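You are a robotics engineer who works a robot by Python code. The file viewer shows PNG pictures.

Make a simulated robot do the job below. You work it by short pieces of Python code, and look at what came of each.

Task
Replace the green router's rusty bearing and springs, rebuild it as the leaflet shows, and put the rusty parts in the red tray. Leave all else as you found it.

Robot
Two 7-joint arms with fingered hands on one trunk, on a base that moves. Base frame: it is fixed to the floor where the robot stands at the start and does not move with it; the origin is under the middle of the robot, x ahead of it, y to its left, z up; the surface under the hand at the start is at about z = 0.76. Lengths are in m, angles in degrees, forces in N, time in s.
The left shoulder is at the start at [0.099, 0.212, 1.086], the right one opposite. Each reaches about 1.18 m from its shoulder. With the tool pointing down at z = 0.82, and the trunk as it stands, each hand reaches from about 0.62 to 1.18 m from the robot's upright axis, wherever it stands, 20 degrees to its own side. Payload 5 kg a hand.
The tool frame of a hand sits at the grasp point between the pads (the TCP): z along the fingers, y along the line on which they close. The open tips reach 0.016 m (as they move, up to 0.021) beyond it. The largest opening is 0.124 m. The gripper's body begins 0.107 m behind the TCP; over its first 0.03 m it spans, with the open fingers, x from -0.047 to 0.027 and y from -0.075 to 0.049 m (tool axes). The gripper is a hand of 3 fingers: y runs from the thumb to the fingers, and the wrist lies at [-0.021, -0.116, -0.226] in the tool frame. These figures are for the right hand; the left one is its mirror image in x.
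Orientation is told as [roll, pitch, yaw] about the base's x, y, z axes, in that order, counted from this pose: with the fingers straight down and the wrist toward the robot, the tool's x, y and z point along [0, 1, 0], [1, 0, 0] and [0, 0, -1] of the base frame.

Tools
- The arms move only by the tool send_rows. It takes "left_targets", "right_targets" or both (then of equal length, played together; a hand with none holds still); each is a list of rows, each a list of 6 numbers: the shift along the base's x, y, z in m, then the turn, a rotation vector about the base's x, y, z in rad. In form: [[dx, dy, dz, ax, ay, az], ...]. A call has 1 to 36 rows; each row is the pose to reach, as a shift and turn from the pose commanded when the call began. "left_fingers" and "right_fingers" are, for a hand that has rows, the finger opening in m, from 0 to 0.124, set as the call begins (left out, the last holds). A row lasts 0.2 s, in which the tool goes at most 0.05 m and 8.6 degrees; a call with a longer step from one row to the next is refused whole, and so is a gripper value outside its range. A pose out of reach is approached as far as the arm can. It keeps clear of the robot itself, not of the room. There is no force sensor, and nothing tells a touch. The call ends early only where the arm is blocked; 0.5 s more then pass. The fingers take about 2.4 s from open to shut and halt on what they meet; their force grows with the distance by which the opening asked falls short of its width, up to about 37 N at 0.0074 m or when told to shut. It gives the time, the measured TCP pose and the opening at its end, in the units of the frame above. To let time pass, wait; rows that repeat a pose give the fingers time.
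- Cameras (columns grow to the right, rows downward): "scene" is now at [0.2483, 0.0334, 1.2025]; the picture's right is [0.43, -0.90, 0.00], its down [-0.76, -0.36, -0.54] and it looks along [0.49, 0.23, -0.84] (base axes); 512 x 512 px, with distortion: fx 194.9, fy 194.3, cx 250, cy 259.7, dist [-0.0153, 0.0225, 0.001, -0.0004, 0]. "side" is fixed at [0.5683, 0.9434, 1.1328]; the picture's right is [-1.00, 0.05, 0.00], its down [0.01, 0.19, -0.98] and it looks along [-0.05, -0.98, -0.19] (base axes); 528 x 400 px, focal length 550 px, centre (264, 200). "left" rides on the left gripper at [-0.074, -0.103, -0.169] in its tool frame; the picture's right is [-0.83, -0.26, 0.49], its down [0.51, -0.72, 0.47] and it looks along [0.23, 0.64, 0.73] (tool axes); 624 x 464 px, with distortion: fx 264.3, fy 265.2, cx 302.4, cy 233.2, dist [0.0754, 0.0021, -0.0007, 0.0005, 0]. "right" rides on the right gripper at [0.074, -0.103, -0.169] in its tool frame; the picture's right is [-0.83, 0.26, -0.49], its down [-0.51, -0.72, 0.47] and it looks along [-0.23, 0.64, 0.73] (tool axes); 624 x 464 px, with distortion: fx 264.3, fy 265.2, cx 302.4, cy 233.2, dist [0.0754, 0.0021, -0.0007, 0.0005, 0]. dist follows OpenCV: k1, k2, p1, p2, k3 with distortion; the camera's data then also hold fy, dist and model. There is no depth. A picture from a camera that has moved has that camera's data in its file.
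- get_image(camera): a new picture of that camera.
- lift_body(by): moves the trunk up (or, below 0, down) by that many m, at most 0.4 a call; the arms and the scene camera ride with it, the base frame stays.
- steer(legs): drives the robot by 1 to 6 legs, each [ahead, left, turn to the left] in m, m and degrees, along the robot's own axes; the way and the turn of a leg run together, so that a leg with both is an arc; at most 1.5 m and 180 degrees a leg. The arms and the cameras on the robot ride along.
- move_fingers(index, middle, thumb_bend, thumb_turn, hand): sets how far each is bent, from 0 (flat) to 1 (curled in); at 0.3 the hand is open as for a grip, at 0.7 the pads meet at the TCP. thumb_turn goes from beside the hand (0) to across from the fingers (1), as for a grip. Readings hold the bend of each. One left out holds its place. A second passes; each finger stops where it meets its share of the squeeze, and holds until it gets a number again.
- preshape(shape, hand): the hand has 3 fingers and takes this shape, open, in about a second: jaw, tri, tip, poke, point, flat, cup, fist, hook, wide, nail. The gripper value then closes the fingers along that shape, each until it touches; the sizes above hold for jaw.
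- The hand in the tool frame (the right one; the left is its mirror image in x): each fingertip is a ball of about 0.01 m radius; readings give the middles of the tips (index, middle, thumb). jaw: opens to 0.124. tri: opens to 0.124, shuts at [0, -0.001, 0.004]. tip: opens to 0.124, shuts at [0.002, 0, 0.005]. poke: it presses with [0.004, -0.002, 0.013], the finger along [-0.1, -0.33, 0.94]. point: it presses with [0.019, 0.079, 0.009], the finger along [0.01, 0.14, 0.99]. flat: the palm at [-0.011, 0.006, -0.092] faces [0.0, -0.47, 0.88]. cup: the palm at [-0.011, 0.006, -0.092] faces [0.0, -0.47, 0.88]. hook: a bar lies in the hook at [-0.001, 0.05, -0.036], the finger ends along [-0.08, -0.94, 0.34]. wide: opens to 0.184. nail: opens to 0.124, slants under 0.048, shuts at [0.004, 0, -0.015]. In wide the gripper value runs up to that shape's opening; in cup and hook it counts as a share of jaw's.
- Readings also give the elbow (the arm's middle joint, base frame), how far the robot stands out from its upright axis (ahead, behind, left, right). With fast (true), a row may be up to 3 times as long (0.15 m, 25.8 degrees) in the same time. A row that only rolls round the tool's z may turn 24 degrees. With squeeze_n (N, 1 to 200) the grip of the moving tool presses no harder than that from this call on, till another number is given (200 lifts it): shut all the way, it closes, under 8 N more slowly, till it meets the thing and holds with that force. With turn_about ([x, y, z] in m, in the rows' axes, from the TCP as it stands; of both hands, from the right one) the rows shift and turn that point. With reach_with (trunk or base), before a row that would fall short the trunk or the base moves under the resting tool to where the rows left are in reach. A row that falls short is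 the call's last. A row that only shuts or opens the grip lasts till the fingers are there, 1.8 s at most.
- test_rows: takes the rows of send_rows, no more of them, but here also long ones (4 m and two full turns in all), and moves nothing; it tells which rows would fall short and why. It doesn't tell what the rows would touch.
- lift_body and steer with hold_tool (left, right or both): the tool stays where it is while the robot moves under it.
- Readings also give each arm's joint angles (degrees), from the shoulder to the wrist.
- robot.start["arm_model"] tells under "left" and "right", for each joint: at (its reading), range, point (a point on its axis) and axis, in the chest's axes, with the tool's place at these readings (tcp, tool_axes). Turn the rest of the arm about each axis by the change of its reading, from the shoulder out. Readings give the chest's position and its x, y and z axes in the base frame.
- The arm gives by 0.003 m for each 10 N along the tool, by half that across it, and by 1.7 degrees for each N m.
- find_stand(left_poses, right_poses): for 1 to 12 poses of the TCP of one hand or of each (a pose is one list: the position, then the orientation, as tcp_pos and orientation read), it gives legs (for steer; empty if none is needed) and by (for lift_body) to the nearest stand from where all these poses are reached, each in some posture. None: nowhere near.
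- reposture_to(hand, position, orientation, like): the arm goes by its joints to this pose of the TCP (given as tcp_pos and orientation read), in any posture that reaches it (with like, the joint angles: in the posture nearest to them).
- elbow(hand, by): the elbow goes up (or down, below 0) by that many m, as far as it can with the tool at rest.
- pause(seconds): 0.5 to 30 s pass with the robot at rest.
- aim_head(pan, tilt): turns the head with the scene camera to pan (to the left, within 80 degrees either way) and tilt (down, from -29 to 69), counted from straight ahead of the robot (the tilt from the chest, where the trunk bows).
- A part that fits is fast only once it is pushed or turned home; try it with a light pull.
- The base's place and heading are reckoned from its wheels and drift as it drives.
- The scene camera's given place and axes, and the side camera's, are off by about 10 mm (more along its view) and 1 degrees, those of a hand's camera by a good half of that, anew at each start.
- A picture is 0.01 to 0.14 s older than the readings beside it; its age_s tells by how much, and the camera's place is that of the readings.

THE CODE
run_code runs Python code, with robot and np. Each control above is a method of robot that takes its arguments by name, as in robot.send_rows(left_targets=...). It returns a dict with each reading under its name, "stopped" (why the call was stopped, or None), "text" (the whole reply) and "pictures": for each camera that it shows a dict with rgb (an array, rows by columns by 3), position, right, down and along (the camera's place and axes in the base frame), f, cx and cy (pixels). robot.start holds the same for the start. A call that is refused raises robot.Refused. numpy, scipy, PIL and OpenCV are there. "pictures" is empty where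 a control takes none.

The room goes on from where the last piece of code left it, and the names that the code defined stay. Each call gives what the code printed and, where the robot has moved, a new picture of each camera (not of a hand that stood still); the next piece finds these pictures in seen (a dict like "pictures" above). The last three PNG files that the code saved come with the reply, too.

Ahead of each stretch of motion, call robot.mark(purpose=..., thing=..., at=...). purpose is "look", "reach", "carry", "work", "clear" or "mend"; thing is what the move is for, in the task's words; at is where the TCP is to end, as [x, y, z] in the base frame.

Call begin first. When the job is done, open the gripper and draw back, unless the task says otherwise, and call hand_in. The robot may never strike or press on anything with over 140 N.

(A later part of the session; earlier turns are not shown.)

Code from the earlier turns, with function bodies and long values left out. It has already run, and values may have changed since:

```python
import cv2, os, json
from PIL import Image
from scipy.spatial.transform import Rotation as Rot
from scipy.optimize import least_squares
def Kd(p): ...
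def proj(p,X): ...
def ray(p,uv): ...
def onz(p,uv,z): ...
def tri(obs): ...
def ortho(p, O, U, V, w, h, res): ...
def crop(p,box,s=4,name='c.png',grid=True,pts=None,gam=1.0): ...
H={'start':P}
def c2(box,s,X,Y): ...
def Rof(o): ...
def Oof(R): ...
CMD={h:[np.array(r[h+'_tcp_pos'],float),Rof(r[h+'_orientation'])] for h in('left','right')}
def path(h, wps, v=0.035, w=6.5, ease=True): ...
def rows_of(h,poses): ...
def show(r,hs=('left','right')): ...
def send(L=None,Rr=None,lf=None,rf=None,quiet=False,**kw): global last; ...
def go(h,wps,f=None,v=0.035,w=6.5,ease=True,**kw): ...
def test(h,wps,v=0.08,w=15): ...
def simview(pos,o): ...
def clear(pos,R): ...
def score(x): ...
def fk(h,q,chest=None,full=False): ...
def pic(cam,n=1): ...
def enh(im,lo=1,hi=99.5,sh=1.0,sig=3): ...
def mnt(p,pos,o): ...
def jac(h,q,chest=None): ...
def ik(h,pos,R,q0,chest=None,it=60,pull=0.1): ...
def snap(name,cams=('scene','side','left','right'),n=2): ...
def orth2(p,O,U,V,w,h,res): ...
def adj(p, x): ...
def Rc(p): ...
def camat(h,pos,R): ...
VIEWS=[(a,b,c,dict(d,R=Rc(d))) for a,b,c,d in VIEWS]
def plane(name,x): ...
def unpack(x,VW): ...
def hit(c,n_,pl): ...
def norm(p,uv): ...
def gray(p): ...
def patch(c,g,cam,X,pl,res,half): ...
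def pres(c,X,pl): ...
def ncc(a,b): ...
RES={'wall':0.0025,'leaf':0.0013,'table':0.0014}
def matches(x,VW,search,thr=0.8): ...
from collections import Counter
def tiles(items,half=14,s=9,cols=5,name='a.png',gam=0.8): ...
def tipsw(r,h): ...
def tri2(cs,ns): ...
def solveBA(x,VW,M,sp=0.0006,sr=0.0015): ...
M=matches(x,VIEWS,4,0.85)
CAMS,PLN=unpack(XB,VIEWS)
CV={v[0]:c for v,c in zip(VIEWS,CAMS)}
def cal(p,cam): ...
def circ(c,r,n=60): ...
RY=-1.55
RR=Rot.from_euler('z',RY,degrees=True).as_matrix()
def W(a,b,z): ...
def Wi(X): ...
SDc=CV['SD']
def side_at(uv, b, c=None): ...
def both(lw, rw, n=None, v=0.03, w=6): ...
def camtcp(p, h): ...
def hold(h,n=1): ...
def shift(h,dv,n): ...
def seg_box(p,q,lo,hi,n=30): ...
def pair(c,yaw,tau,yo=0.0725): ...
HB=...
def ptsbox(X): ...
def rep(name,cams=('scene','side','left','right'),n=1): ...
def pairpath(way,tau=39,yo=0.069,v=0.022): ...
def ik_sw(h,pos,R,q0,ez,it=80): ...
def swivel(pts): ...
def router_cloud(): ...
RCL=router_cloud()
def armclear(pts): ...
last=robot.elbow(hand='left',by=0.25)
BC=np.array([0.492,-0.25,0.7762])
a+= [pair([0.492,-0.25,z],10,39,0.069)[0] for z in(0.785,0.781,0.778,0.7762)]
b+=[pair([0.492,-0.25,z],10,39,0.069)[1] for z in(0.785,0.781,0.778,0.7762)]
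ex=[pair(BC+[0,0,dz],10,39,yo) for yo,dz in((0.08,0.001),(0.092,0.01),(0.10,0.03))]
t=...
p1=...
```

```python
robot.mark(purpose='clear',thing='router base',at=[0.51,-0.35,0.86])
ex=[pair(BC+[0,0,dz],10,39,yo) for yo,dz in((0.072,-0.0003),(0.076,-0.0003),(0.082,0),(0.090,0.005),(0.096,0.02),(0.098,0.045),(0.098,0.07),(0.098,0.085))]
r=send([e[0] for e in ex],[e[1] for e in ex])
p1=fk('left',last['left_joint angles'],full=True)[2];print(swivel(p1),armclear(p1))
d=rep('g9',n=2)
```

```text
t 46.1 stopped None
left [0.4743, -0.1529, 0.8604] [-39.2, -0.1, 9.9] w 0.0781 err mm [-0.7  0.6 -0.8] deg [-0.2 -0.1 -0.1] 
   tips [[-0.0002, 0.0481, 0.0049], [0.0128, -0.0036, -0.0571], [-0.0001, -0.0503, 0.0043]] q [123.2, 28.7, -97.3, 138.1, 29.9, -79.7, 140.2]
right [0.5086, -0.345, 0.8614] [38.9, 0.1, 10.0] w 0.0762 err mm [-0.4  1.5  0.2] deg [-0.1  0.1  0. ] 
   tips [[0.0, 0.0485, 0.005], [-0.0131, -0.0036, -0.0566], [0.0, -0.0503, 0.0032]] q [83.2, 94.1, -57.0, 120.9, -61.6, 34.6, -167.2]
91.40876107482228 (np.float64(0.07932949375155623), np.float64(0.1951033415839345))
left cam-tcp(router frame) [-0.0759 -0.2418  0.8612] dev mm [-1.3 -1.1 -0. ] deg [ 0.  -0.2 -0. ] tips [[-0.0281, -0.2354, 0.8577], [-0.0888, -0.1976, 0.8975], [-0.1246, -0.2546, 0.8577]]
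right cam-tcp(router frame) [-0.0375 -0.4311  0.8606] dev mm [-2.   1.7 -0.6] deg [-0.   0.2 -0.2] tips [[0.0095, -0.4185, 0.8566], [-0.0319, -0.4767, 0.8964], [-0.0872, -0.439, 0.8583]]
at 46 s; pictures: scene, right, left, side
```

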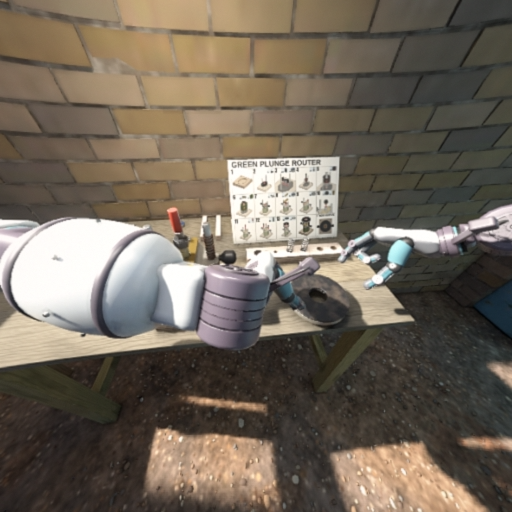

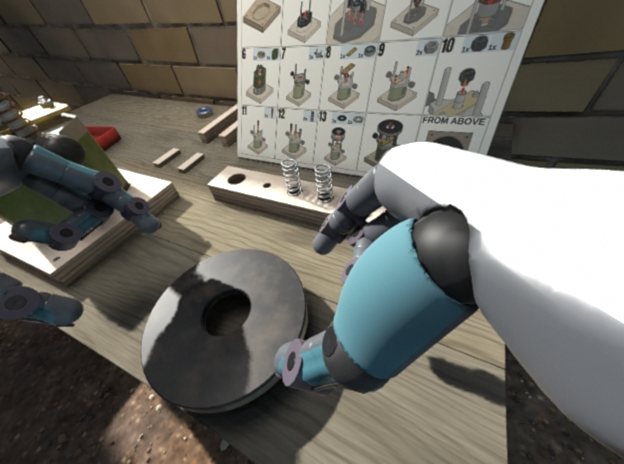

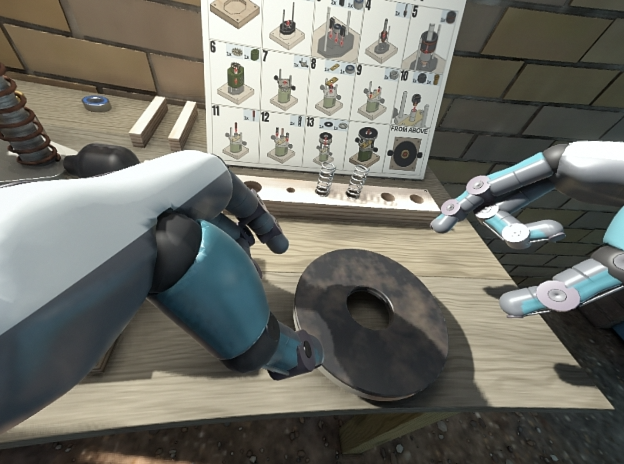

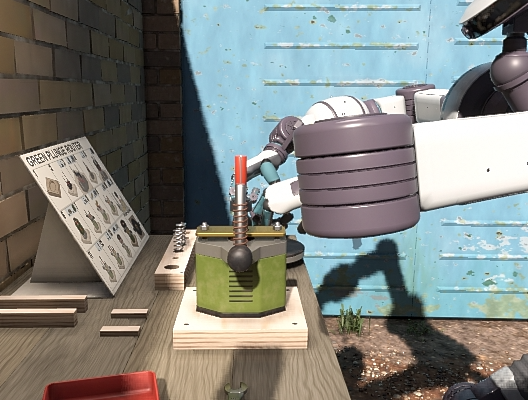

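```python
def buildmap(M,CAMS,VW,PLN):
    seen_={};LM=[]
    for k,i,j,a,b in M:
        X=hit(CAMS[i],norm(VW[i][3],a),PLN[k])[0];e=np.linalg.norm(proj(CAMS[j],X)[0]-b)
        if e<0.6: seen_.setdefault((k,i,tuple(X.round(4))),0);seen_[(k,i,tuple(X.round(4)))]+=1
    for (k,i,X),n in seen_.items():
        X=np.array(X);a=patch(CAMS[i],gray(VW[i][3]),VW[i][1],X,PLN[k],RES[k],18)
        if a is not None: LM.append((k,X,a))
    return LM
LM=buildmap(M,CAMS,VIEWS,PLN);print(len(LM),Counter(l[0] for l in LM))
def reg(p,cam,verbose=True,extra=None):
    c0=cal(p,cam);g=gray(p);O=[]
    for k,X,a in LM:
        b=patch(c0,g,cam,X,PLN[k],RES[k],18+4)
        if b is None: continue
        o=ncc(a,b)
        if o and o[0]>0.8: O.append((X,proj(c0,X+RES[k]*(o[1][0]*PLN[k][1]+o[1][1]*PLN[k][2]))[0],{'wall':0.4,'leaf':0.2,'table':0.4}[k]))
    if extra: O+=extra
    if len(O)<4:
        if verbose: print('reg',cam,'too few',len(O))
        return c0
    X=np.array([o[0] for o in O]);uv=np.array([o[1] for o in O]);s=np.array([o[2] for o in O])[:,None]
    sig=np.array([.0007]*3+[.0015]*3)
    sol=least_squares(lambda x:np.r_[((proj(adj(c0,x),X)-uv)/s).ravel()*0.6,x/sig],np.zeros(6),x_scale=sig,loss='soft_l1')
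    c=adj(c0,sol.x)
    if verbose: print('reg',cam,len(O),'med',np.median(np.linalg.norm(proj(c,X)-uv,axis=1)).round(2),(sol.x[:3]*1e3).round(1),np.degrees(sol.x[3:]).round(2))
    return c
MC={}
for h in('left','right'):
    c=cal(camat(h,np.zeros(3),np.eye(3)),h);MC[h]=(c['position'],c['R'])
def truetcp(c,h):
    Rt=c['R'].T@MC[h][1];return c['position']-Rt@MC[h][0],Rt
for k in('b1','b2','g0','g3','g4','g5','g6','g7','g8','g9'):
    for h in('left','right'):
        c=reg(H[k][h],h,False);H[k][h+'c']=c;p,R=truetcp(c,h);cm=H[k]['cmd'][h];rr=H[k]['r']
        f=lambda p,R:(((p-cm[0])*1e3).round(1),np.degrees(Rot.from_matrix(R@cm[1].T).as_rotvec()).round(2))
        print(k,h,'reg',*f(p,R),'| cam',*f(*camtcp(H[k][h],h)),'| read',*f(np.array(rr[h+'_tcp_pos']),Rof(rr[h+'_orientation'])))
```

```text
355 Counter({'table': 155, 'wall': 111, 'leaf': 89})
b1 left reg [-0.4  0.6  0.4] [ 0.04 -0.35 -0.14] | cam [-0.1  0.4  0.9] [ 0.01 -0.41 -0.17] | read [0.8 1.1 0.9] [-0.1 -0.2 -0. ]
b1 right reg [0.3 1.7 0.1] [-0.13 -0.2  -0.31] | cam [ 0.1  2.4 -0.5] [-0.1  -0.17 -0.27] | read [1.8 1.7 0.8] [-0.19 -0.11  0.28]
b2 left reg [-1.5  1.  -0.8] [ 0.29 -0.1  -0.21] | cam [-1.7  1.3 -1.4] [ 0.33 -0.03 -0.22] | read [ 0.4  0.4 -1. ] [ 0.3  0.1 -0.2]
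b2 right reg [-1.7 -2.4 -0.8] [-0.06  0.13 -0.3 ] | cam [-1.5 -2.7 -0.5] [-0.06  0.09 -0.33] | read [-1.2 -1.6 -1.2] [-0.1  0.2 -0.2]
g0 left reg [-0.5  0.2 -0.5] [ 0.19 -0.03 -0.13] | cam [-1.  -0.2 -0.5] [ 0.15  0.04 -0.13] | read [ 1.5  0.1 -0.2] [ 0.2  -0.01 -0.15]
g0 right reg [ 0.2 -0.3 -0. ] [-0.08  0.13 -0.17] | cam [-0.1  0.5 -0.3] [-0.04  0.23 -0.22] | read [ 0.6  0.6 -0.2] [ 0.01  0.2  -0.05]
g3 left reg [-1.1  1.3 -0.7] [-0.01 -0.12 -0.15] | cam [-1.5  0.7 -1.1] [-0.07 -0.04 -0.19] | read [0.2 1.5 0.4] [ 0.    0.1  -0.05]
g3 right reg [-0.7 -0.7 -2. ] [-0.14  0.22 -0.16] | cam [-1.   0.4 -1.2] [-0.15  0.18 -0.11] | read [ 0.2 -0.1 -1.7] [-0.09  0.2  -0.05]
g4 left reg [-0.5  1.9 -0.9] [-0.03  0.07 -0.17] | cam [ 0.4  2.1 -0.6] [-0.    0.07 -0.17] | read [ 1.2  1.  -1.4] [ 0.01  0.2  -0.05]
g4 right reg [-0.7 -0.7 -1.4] [-0.16  0.28 -0.13] | cam [-1.5  0.6 -1.6] [-0.13  0.32 -0.04] | read [-0.1 -1.4 -1.5] [-0.19  0.31 -0.05]
g5 left reg [ 0.1  1.  -1.7] [-0.03  0.05 -0.16] | cam [ 0.6  0.6 -0.8] [-0.    0.05 -0.09] | read [ 1.2 -0.4 -0.6] [ 0.01  0.2  -0.05]
g5 right reg [-0.2 -0.8 -3. ] [-0.15  0.38 -0.21] | cam [ 0.7  0.4 -3.7] [-0.2   0.38 -0.2 ] | read [ 0.9 -1.4 -2.4] [-0.09  0.4  -0.15]
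g6 left reg [-1.1  2.9 -0.9] [ 0.02 -0.08 -0.07] | cam [-1.8  2.6 -1.6] [-0.01  0.08 -0.01] | read [-0.4  2.2 -0.3] [0.01 0.2  0.05]
g6 right reg [-1.1 -0.2 -0.6] [-0.13  0.18 -0.23] | cam [-1.7  0.5 -1. ] [-0.07  0.27 -0.18] | read [-0.6 -0.4 -0.7] [-0.09  0.3  -0.05]
g7 left reg [ 0.6  2.  -0.5] [ 0.21  0.02 -0.36] | cam [ 1.   1.3 -1. ] [ 0.24  0.04 -0.4 ] | read [2.4 0.8 0.9] [ 0.06  0.21 -0.4 ]
g7 right reg [-0.8  0.1 -0.5] [-0.05  0.09 -0.35] | cam [-1.6  0.5 -0.7] [ 0.07  0.16 -0.31] | read [-0.5 -0.7  0. ] [-0.13  0.18 -0.2 ]
g8 left reg [ 0.2  2.3 -0.4] [ 0.17  0.02 -0.31] | cam [-0.2  2.  -0.7] [ 0.16  0.07 -0.34] | read [ 1.1  1.6 -1.4] [ 0.06  0.21 -0.3 ]
g8 right reg [ 0.3 -0.2 -0.3] [-0.05 -0.   -0.35] | cam [ 0.3 -0.2 -0.9] [-0.01  0.05 -0.36] | read [ 0.3 -0.7  0.5] [ 0.1   0.02 -0.2 ]
g9 left reg [-2.3  0.1 -0.1] [ 0.09 -0.26 -0.1 ] | cam [-1.3 -1.1 -0. ] [ 0.01 -0.22 -0.03] | read [-0.7  0.6 -0.8] [-0.18 -0.13 -0.1 ]
g9 right reg [-1.3  2.   0. ] [-0.14  0.08 -0.24] | cam [-2.   1.7 -0.6] [-0.    0.16 -0.23] | read [-0.4  1.5  0.2] [-0.12  0.08  0.  ]
at 46 s; pictures: none, as the robot has not moved
```

```python
for h in('left','right'):
    dp=[];dr=[]
    for k in('b1','b2','g0','g3','g4','g5','g6','g7','g8','g9'):
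        p,R=truetcp(H[k][h+'c'],h);rr=H[k]['r'];dp.append(R.T@(np.array(rr[h+'_tcp_pos'])-p));dr.append(Rot.from_matrix(R.T@Rof(rr[h+'_orientation'])).as_rotvec())
    dp=np.mean(dp,0);dR=Rot.from_rotvec(np.mean(dr,0)).as_matrix();print(h,dp*1e3,np.degrees(np.mean(dr,0)))
    MC[h]=(dR.T@(MC[h][0]-dp),MC[h][1]@dR)
def top(c,x0,x1,y0,y1,z,res=0.0004,step=0.02,gam=0.8,marks=None):
    im=orth2(c,[x1,y1,z],[0,-1,0],[-1,0,0],y1-y0,x1-x0,res)[0];im=(255*(im/255.)**gam).astype(np.uint8).copy()
    for y in np.arange(np.ceil(y0/step)*step,y1,step):
        u=int(round((y1-y)/res));cv2.line(im,(u,0),(u,8),(255,255,0),1);cv2.putText(im,'%.2f'%y,(u-16,20),0,0.38,(255,0,255),1)
    for x_ in np.arange(np.ceil(x0/step)*step,x1,step):
        v=int(round((x1-x_)/res));cv2.line(im,(0,v),(8,v),(255,255,0),1);cv2.putText(im,'%.2f'%x_,(9,v+4),0,0.38,(255,0,255),1)
    if marks is not None:
        for m in marks: cv2.circle(im,(int(round((y1-m[1])/res)),int(round((x1-m[0])/res))),1,(0,255,0),-1)
    return im
ims=[top(c,0.64,0.74,-0.5,-0.06,0.7905,0.0003) for c in(CV['b1r'],CV['lf1'],H['g8']['leftc'],H['g9']['rightc'])]
Image.fromarray(np.vstack(ims)).save('a.png')
Image.fromarray(np.hstack([top(c,0.39,0.60,-0.36,-0.14,0.7985,0.0003,marks=circ([0.492,-0.25,0],0.081)) for c in(H['g9']['leftc'],H['g9']['rightc'])])).save('b.png')
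Image.fromarray(np.hstack([top(c,0.52,1.02,0.0,0.5,0.765,0.0007,step=0.04) for c in(CV['L0'],CV['b1l'])])).save('c.png')
```

```text
left [-0.5105  1.3977  0.0945] [ 0.1113 -0.0508 -0.1469]
right [ 0.0214  0.6495 -0.2843] [ 0.1233  0.0265 -0.1284]
at 46 s; pictures: a.png, b.png, c.png
```

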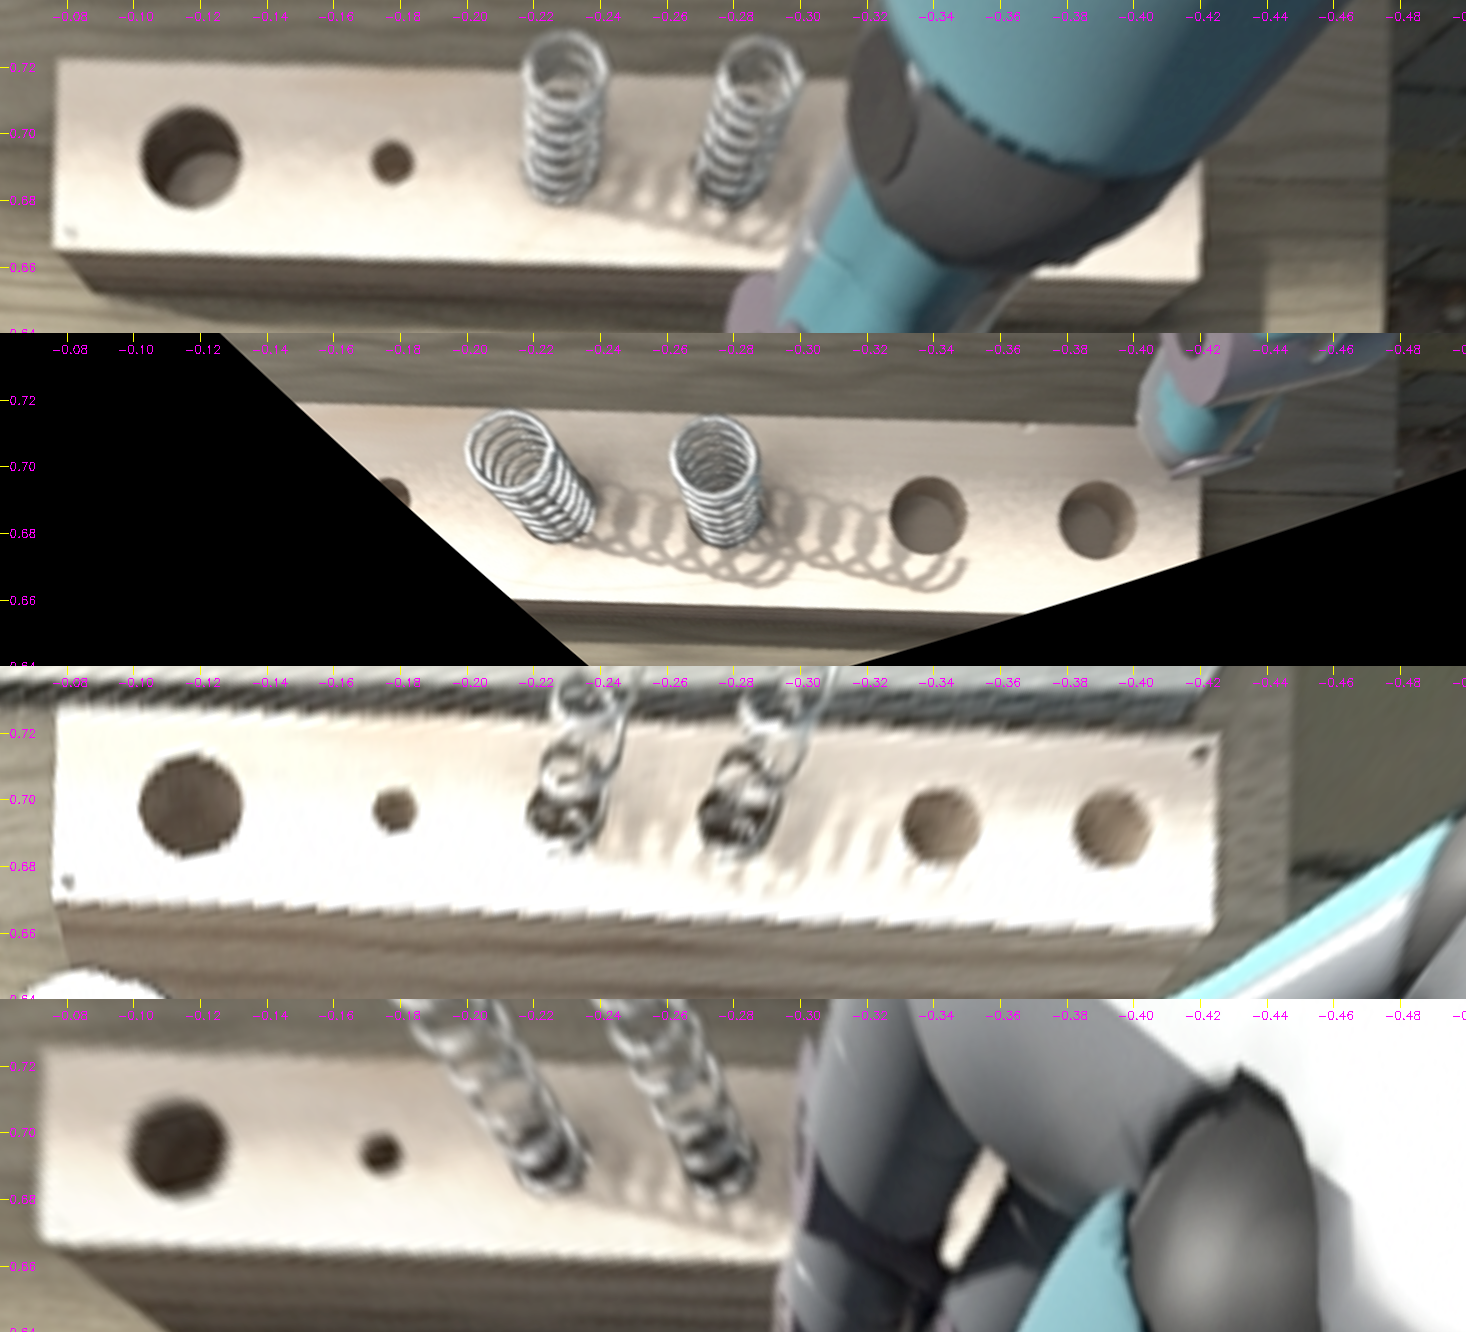

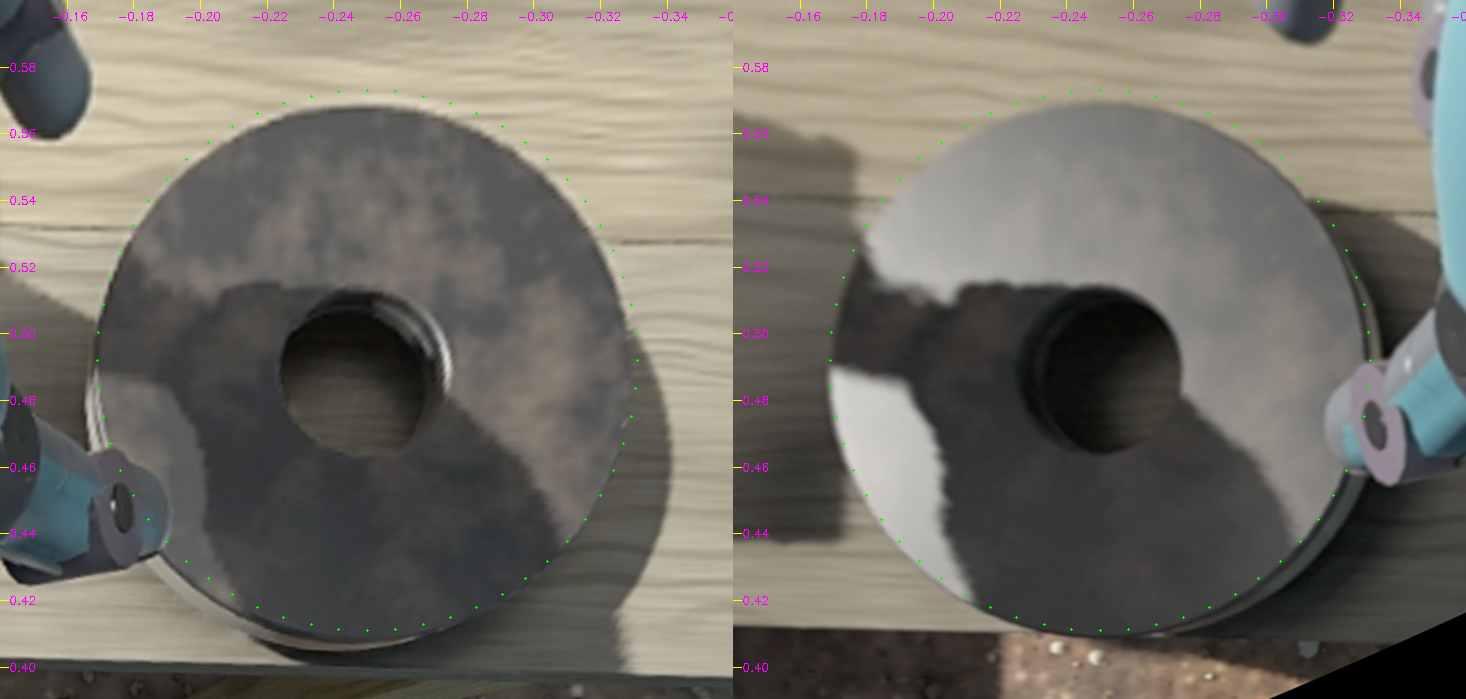

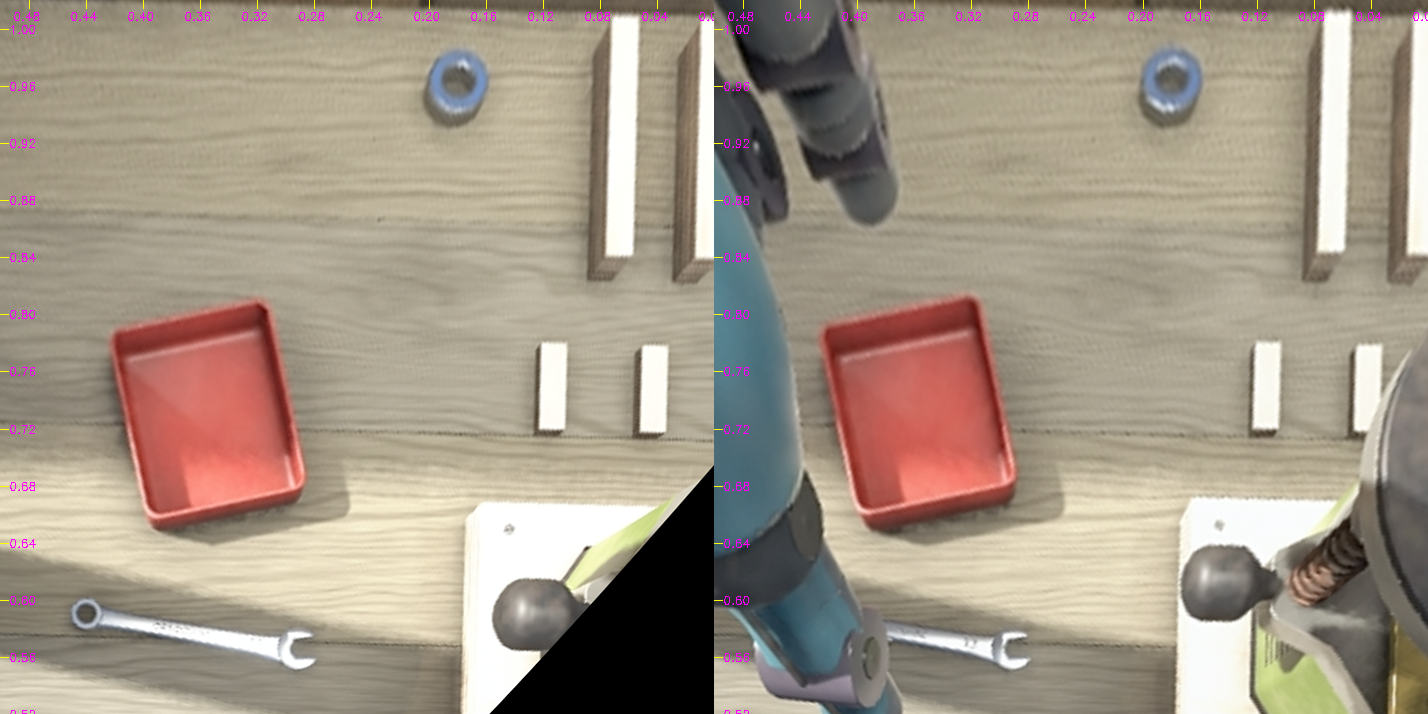

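```python
def tri_top(items):
    # items: (camera, apparent xy on plane z0, z0)
    return tri([(c,proj(c,[xy[0],xy[1],z])[0]) for c,xy,z in items])
def px2(u,v,row,res=0.0003,x1=0.74,y1=-0.06): return (x1-(v-333*row)*res,y1-u*res)
cs=[CV['b1r'],CV['lf1'],H['g8']['leftc'],H['g9']['rightc']]
print('big',tri_top([(cs[r_],px2(u,v,r_),0.7905) for r_,u,v in[(0,190.5,157),(2,191,804),(3,178,1149)]]))
print('small',tri_top([(cs[r_],px2(u,v,r_),0.7905) for r_,u,v in[(0,392,162),(2,394.5,810),(3,381,1153)]]))
print('h5',tri_top([(cs[r_],px2(u,v,r_),0.7905) for r_,u,v in[(1,928.5,515),(2,941,825)]]))
print('h6',tri_top([(cs[r_],px2(u,v,r_),0.7905) for r_,u,v in[(1,1097.5,519.5),(2,1113,828)]]))
robot.mark(purpose='reach',thing='left rusty spring',at=list(W(0,0.055,0.966)))
a,b=both([([0.475,-0.14,1.03],[-33,0,6]),([0.50,-0.04,1.10],[-30,0,2]),([0.545,0.15,1.10],[-27,0,RY]),(W(0,0.075,1.04),[-27,0,RY])],[([0.52,-0.33,0.95],[25,0,4]),([0.55,-0.14,1.05],[15,0,RY])],v=0.036)
# the right hand waits until the left has made room
n=len(a);b=path('right',[([0.52,-0.33,0.95],[25,0,4]),([0.55,-0.14,1.05],[15,0,RY])],v=0.03);b=hold('right',n-len(b))+b
print(n,robot.test_rows(left_targets=rows_of('left',a),right_targets=rows_of('right',b))['text'][:200])
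r=send(a,b,lf=0.05)
def rep(name,cams=('scene','side','left','right'),n=1):
    d=snap(name,cams,n)
    for h in('left','right'):
        if h in cams:
            c=reg(d[h],h,False);d[h+'c']=c;p,R=truetcp(c,h);d[h+'t']=(p,R)
            print(h,'true tcp',p,'router',Wi(p),'dev mm',((p-CMD[h][0])*1e3).round(1),'deg',np.degrees(Rot.from_matrix(R@CMD[h][1].T).as_rotvec()).round(1))
    if 'side' in cams: d['sidec']=dict(SDc,rgb=d['side']['rgb']);d['sidec'].pop('g',None)
    if 'scene' in cams: d['scenec']=cal(d['scene'],'scene')
    return d
d=rep('s0',n=2)
```

```text
big (array([ 0.6907, -0.1182,  0.7945]), [array([-0.1,  0. ]), array([0., 0.]), array([ 0.1, -0.1])])
small (array([ 0.6895, -0.1779,  0.7943]), [array([-0.1, -0.1]), array([ 0.1, -0. ]), array([0., 0.])])
h5 (array([ 0.6844, -0.3378,  0.7946]), [array([-0.1, -0.1]), array([0.1, 0. ])])
h6 (array([ 0.683 , -0.3877,  0.7949]), [array([-0. , -0.1]), array([0.1, 0. ])])
18 every row is in reach
left fingertips at the last pose, as now bent (base frame): [[0.607, 0.157, 1.036], [0.556, 0.198, 1.085], [0.509, 0.16, 1.036]]
right fingertips at the last pose, as now bent (b
t 50.2 stopped None
left [0.5587, 0.1607, 1.0396] [-27.1, 0.2, -1.8] w 0.0478 err mm [ 0.6  0.6 -0.4] deg [-0.1  0.2 -0.2] 
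   tips [[0.0001, 0.0346, 0.0052], [0.0128, -0.0036, -0.0571], [0.0003, -0.0358, 0.0034]] q [133.5, 69.4, -78.0, 128.7, 82.4, -63.9, 71.5]
right [0.5495, -0.1411, 1.0519] [15.1, 0.1, -1.6] w 0.0762 err mm [-0.5 -1.1  1.9] deg [ 0.1  0.1 -0.1] 
   tips [[0.0, 0.0485, 0.005], [-0.0131, -0.0036, -0.0566], [0.0, -0.0503, 0.0032]] q [111.9, 52.8, -46.7, 129.8, -108.8, 96.2, -106.7]
left true tcp [0.5588 0.161  1.0393] router [0.0007 0.0759 1.0393] dev mm [ 0.7  0.9 -0.7] deg [-0.   0.1 -0.2]
right true tcp [ 0.5495 -0.14    1.0518] router [-0.0005 -0.2252  1.0518] dev mm [-0.5 -0.   1.8] deg [0.1 0.1 0. ]
at 50 s; pictures: scene, right, left, side
```

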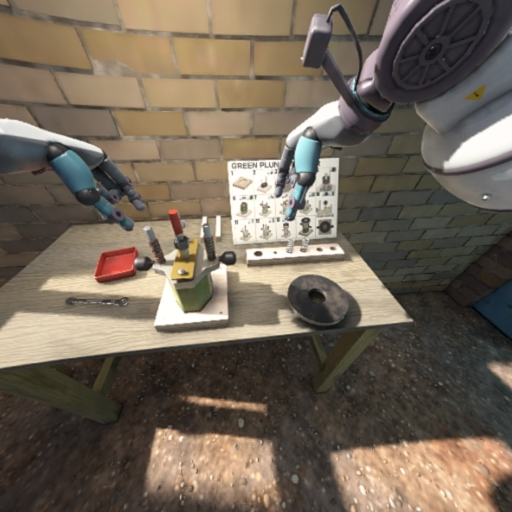

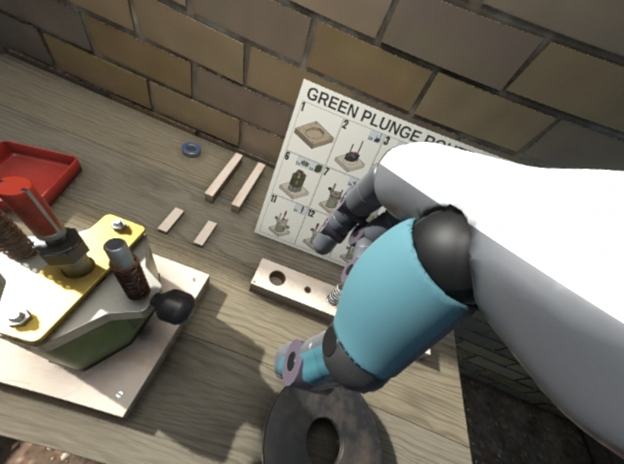

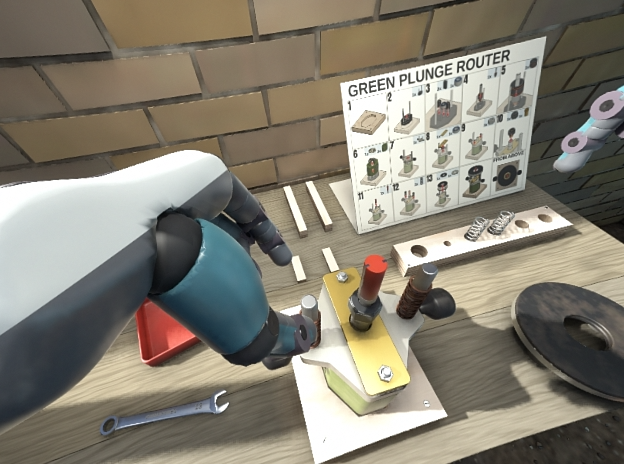

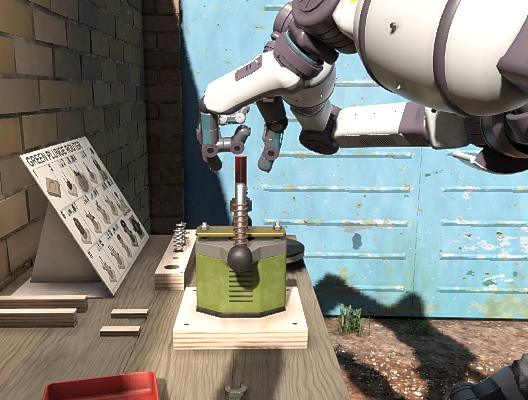

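```python
cl,cr,cs_=d['leftc'],d['rightc'],d['sidec']
crop(cl,(285,245,445,405),8,'a.png',gam=0.7);crop(cr,(0,165,170,345),7,'b.png',gam=0.6);crop(cs_,(190,145,290,255),10,'c.png',gam=0.7);
```

```text
at 50 s; pictures: a.png, b.png, c.png
```

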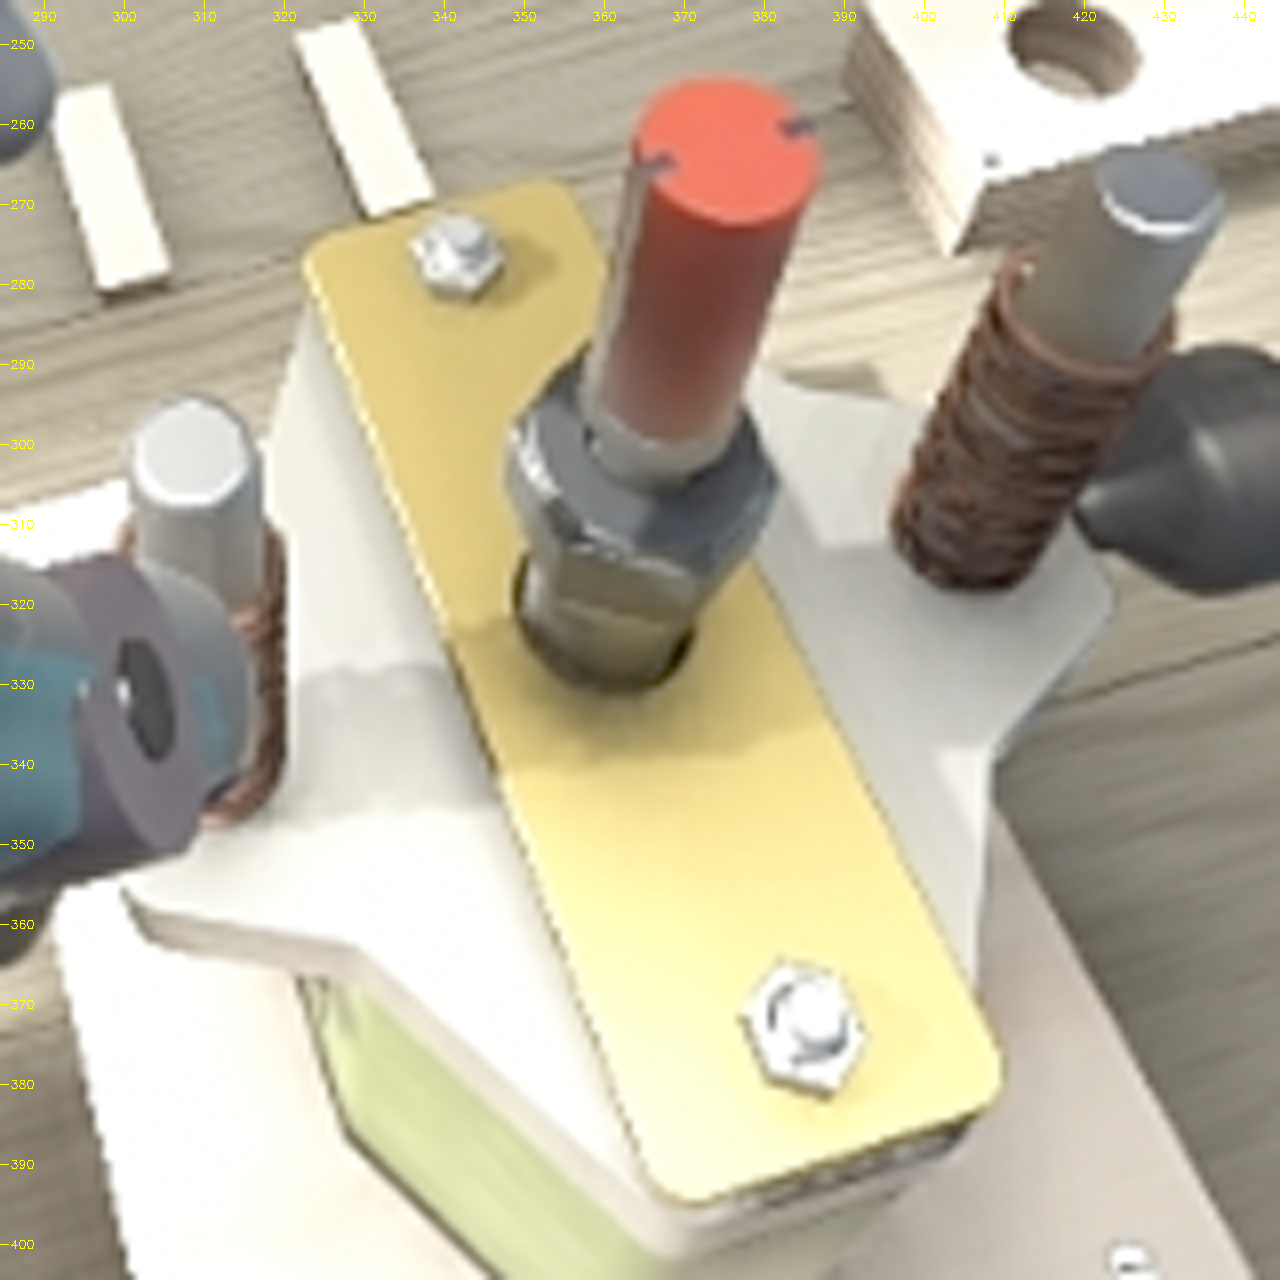

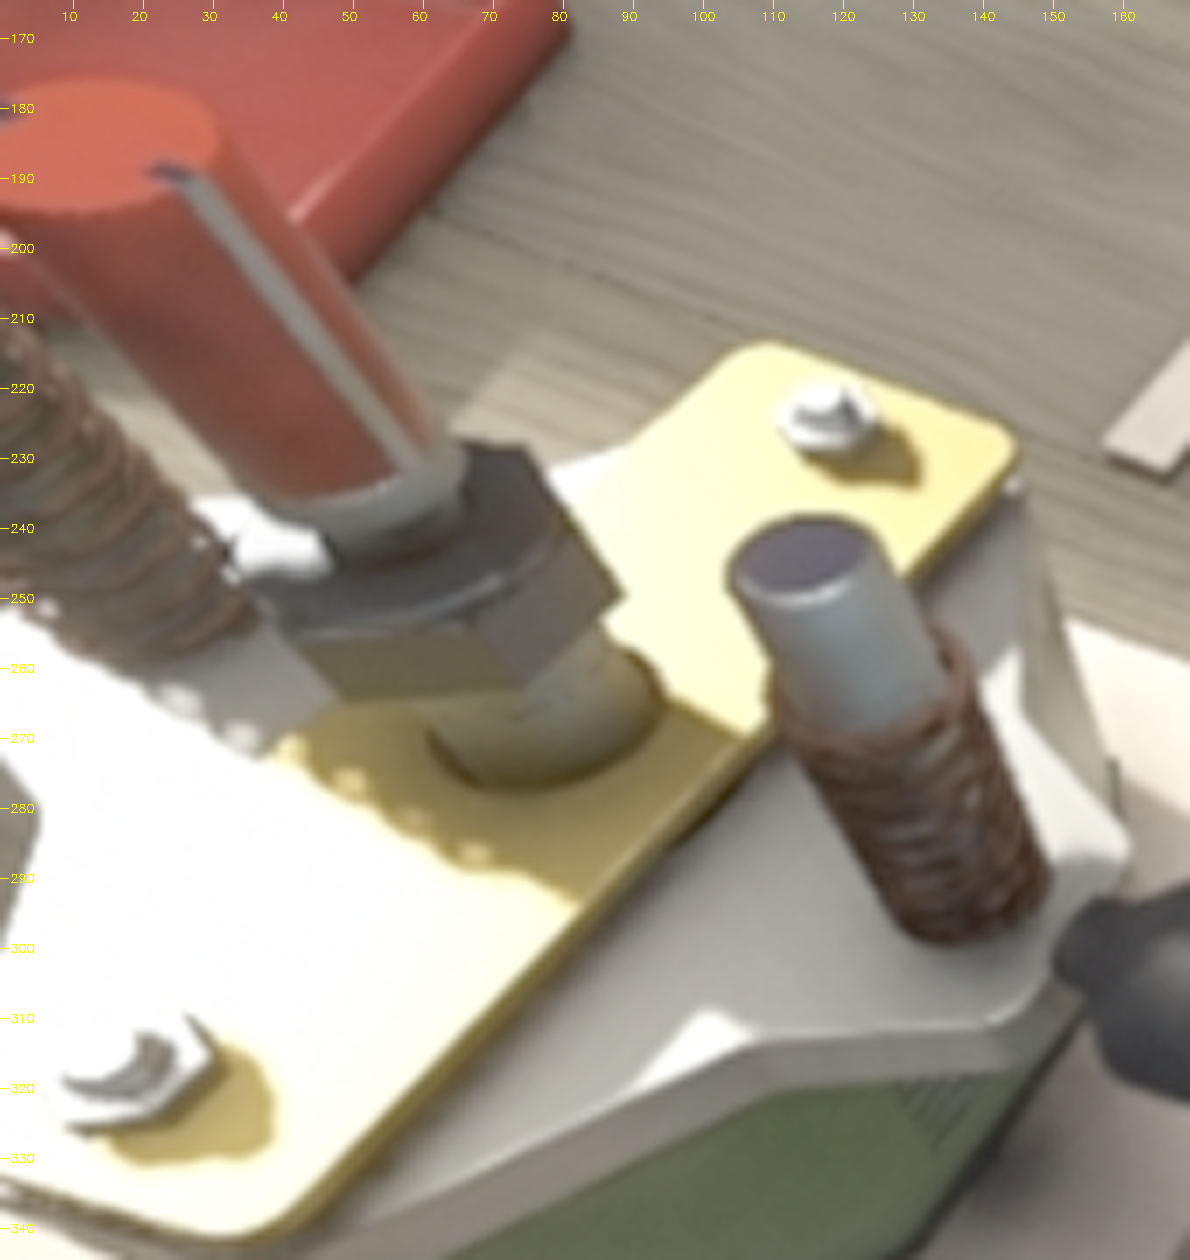

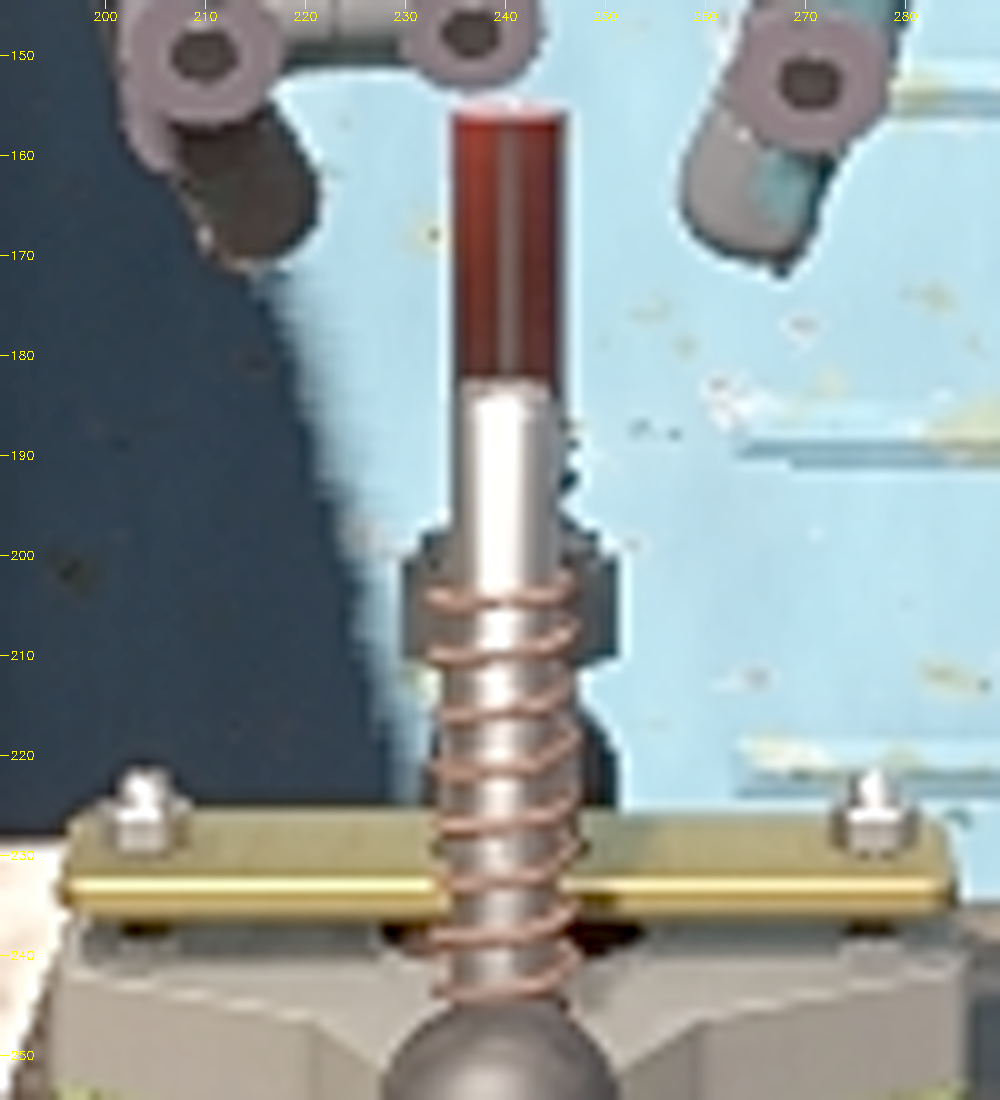

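```python
A=lambda X,Y:c2((285,245),8,X,Y);B=lambda X,Y:c2((0,165),7,X,Y);C=lambda X,Y:c2((190,145),10,X,Y)
for nm,o in [('colR',[(cl,A(1162,186)),(cr,B(802,554))]),('colL',[(cl,A(194,449)),(cs_,C(503,385))]),('bit',[(cl,A(728,150)),(cs_,C(508,110))]),('studF',[(cl,A(463,237)),(cr,B(820,398)),(cs_,C(145,772))]),('studN',[(cl,A(817,1014)),(cs_,C(873,772))])]:
    X,e=tri(o);print(nm,X,Wi(X),e)
def topR(c,a0,a1,b0,b1,z,res=0.00015,gam=0.8,step=0.01,marks=None):
    im=orth2(c,W(a1,b1,z),RR@[0,-1,0],RR@[-1,0,0],b1-b0,a1-a0,res)[0];im=(255*(im/255.)**gam).astype(np.uint8).copy()
    for y in np.arange(np.ceil(b0/step)*step,b1,step):
        u=int(round((b1-y)/res));cv2.line(im,(u,0),(u,8),(255,0,255),1);cv2.putText(im,'%d'%round(y*1e3),(u-10,20),0,0.38,(255,0,255),1)
    for x_ in np.arange(np.ceil(a0/step)*step,a1,step):
        v=int(round((a1-x_)/res));cv2.line(im,(0,v),(8,v),(255,0,255),1);cv2.putText(im,'%d'%round(x_*1e3),(9,v+4),0,0.38,(255,0,255),1)
    if marks is not None:
        for m in marks: cv2.circle(im,(int(round((b1-m[1])/res)),int(round((a1-m[0])/res))),1,(0,200,0),-1)
    return im
Image.fromarray(np.hstack([topR(cl,-0.08,0.08,-0.035,0.035,0.9215,gam=1.6),topR(cr,-0.08,0.08,-0.035,0.035,0.9215,gam=1.6),topR(cl,-0.08,0.08,-0.035,0.035,0.968,gam=0.7)])).save('a.png')
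```

```text
colR [0.5537 0.0245 1.0049] [-0.0008 -0.0606  1.0049] [array([-0.1, -0.3]), array([-0.2,  0.3])]
colL [0.5575 0.1449 1.0056] [-0.0002  0.0598  1.0056] [array([-0.1, -0.3]), array([0.1, 0.1])]
bit [0.5557 0.0854 1.039 ] [-0.0004  0.0002  1.039 ] [array([-0.1, -0.3]), array([0.1, 0.1])]
studF [0.6136 0.0833 0.9329] [ 0.0575 -0.0002  0.9329] [array([ 0.2, -0.6]), array([-0.4, -0. ]), array([0.2, 0.3])]
studN [0.4978 0.0866 0.9331] [-0.0583 -0.      0.9331] [array([-0.1, -0.3]), array([0.1, 0. ])]
at 50 s; pictures: a.png
```

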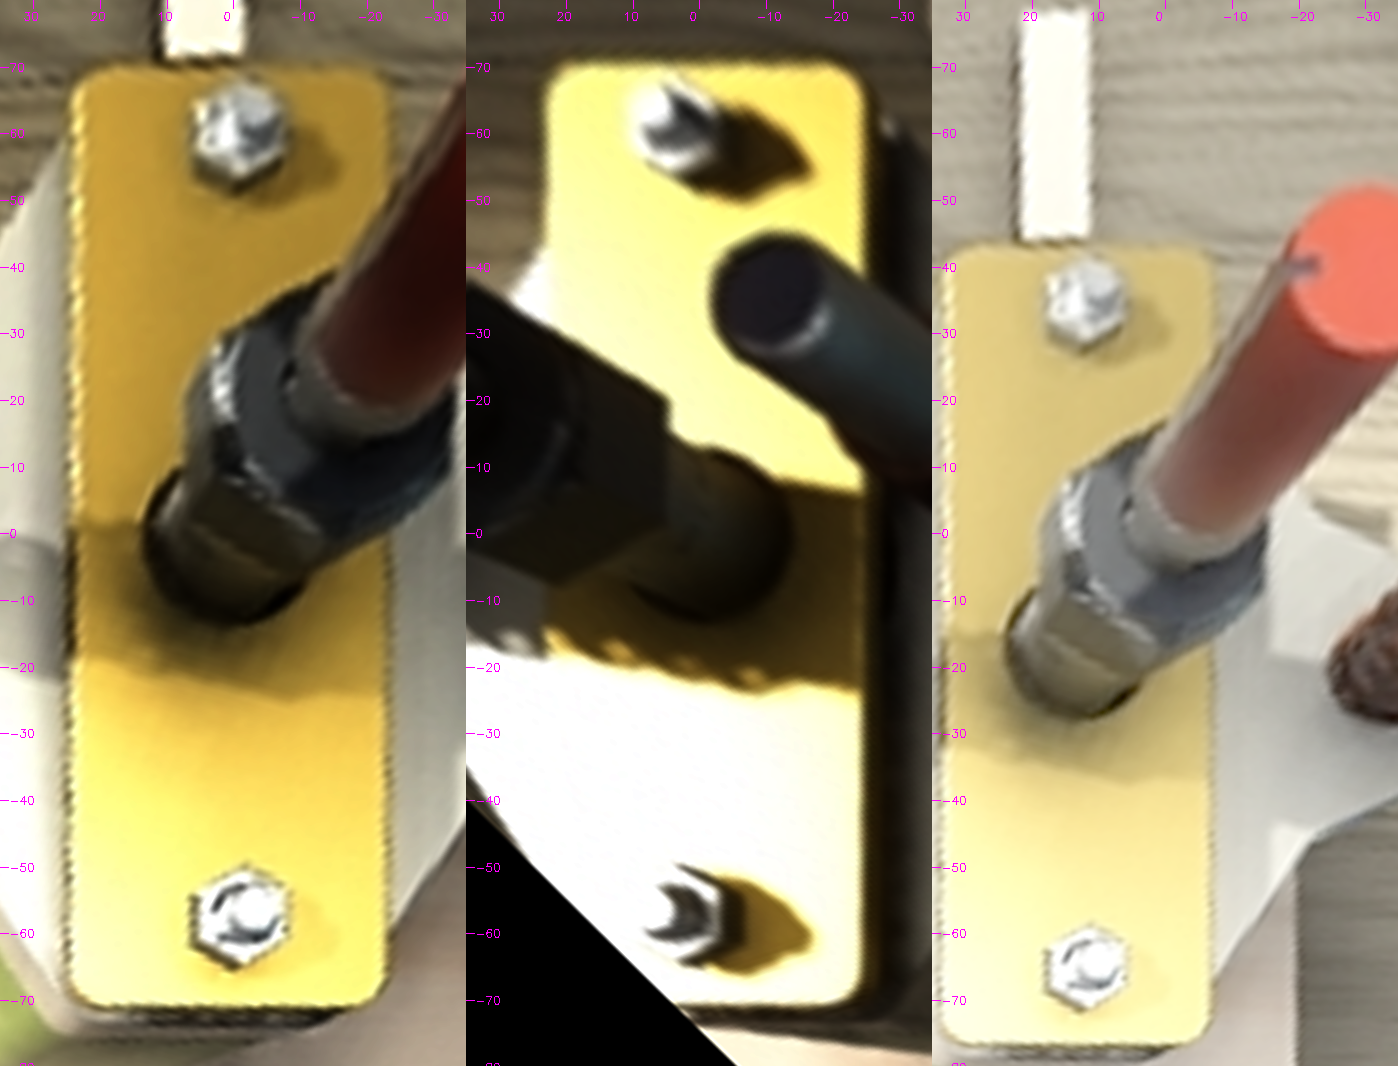

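```python
RC=W(-0.0004,-0.0001,0)
OS=[-27,0,RY]
r=go('left',[(W(0,0.072,0.985),OS),(W(0,0.0615,0.968),OS)],v=0.02)
r=send(hold('left',1),lf=0.0,squeeze_n=6)
d=rep('s1',('side','left','right'))
robot.mark(purpose='carry',thing='left rusty spring',at=[0.75,0.33,0.776])
if last['left_gripper_width']>0.01:
    r=go('left',[(W(0,0.0615,1.078),OS)],v=0.016)
    d=rep('s2')
a=crop(H['s1']['side'],(190,110,290,255),6,None,gam=0.7);b=crop(d['side'],(190,110,290,255),6,None,gam=0.7)
Image.fromarray(np.hstack([a,b])).save('a.png')
```

```text
t 51.9 stopped None
left [0.5564, 0.147, 0.9666] [-26.9, 0.1, -1.8] w 0.0478 err mm [-1.   0.5 -1.4] deg [ 0.1  0.1 -0.3] 
   tips [[0.0001, 0.0346, 0.0052], [0.0128, -0.0036, -0.0571], [0.0003, -0.0358, 0.0034]] q [127.8, 69.3, -81.7, 131.7, 72.8, -58.9, 75.9]
t 54.1 stopped None
left [0.5569, 0.1469, 0.9664] [-26.9, 0.1, -1.8] w 0.0176 err mm [-0.5  0.4 -1.6] deg [ 0.1  0.1 -0.3] 
   tips [[-0.0018, 0.0172, 0.0058], [0.0125, -0.0048, -0.0636], [-0.0001, -0.0188, 0.0032]] q [127.7, 69.3, -81.7, 131.7, 72.8, -58.9, 75.9]
left true tcp [0.5576 0.1464 0.9666] router [0.0002 0.0614 0.9666] dev mm [ 0.2 -0.1 -1.4] deg [ 0.   0.1 -0.2]
right true tcp [ 0.5493 -0.1403  1.0518] router [-0.0003 -0.2254  1.0518] dev mm [-0.7 -0.3  1.8] deg [0.1 0.1 0.1]
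t 56.3 stopped None
left [0.5583, 0.1479, 1.0776] [-26.9, 0.1, -1.8] w 0.0176 err mm [ 0.9  1.4 -0.4] deg [ 0.1  0.1 -0.3] 
   tips [[-0.0018, 0.0172, 0.0058], [0.0132, -0.0032, -0.0709], [-0.0001, -0.0188, 0.0032]] q [134.1, 66.5, -74.4, 127.3, 84.2, -67.7, 72.6]
left true tcp [0.559  0.1471 1.077 ] router [0.0017 0.0621 1.077 ] dev mm [ 1.7  0.6 -1. ] deg [ 0.   0.1 -0.2]
right true tcp [ 0.5497 -0.14    1.0521] router [ 0.0001 -0.2251  1.0521] dev mm [-0.3 -0.   2.1] deg [0.1 0.1 0.1]
at 56 s; pictures: scene, left, side, a.png
```

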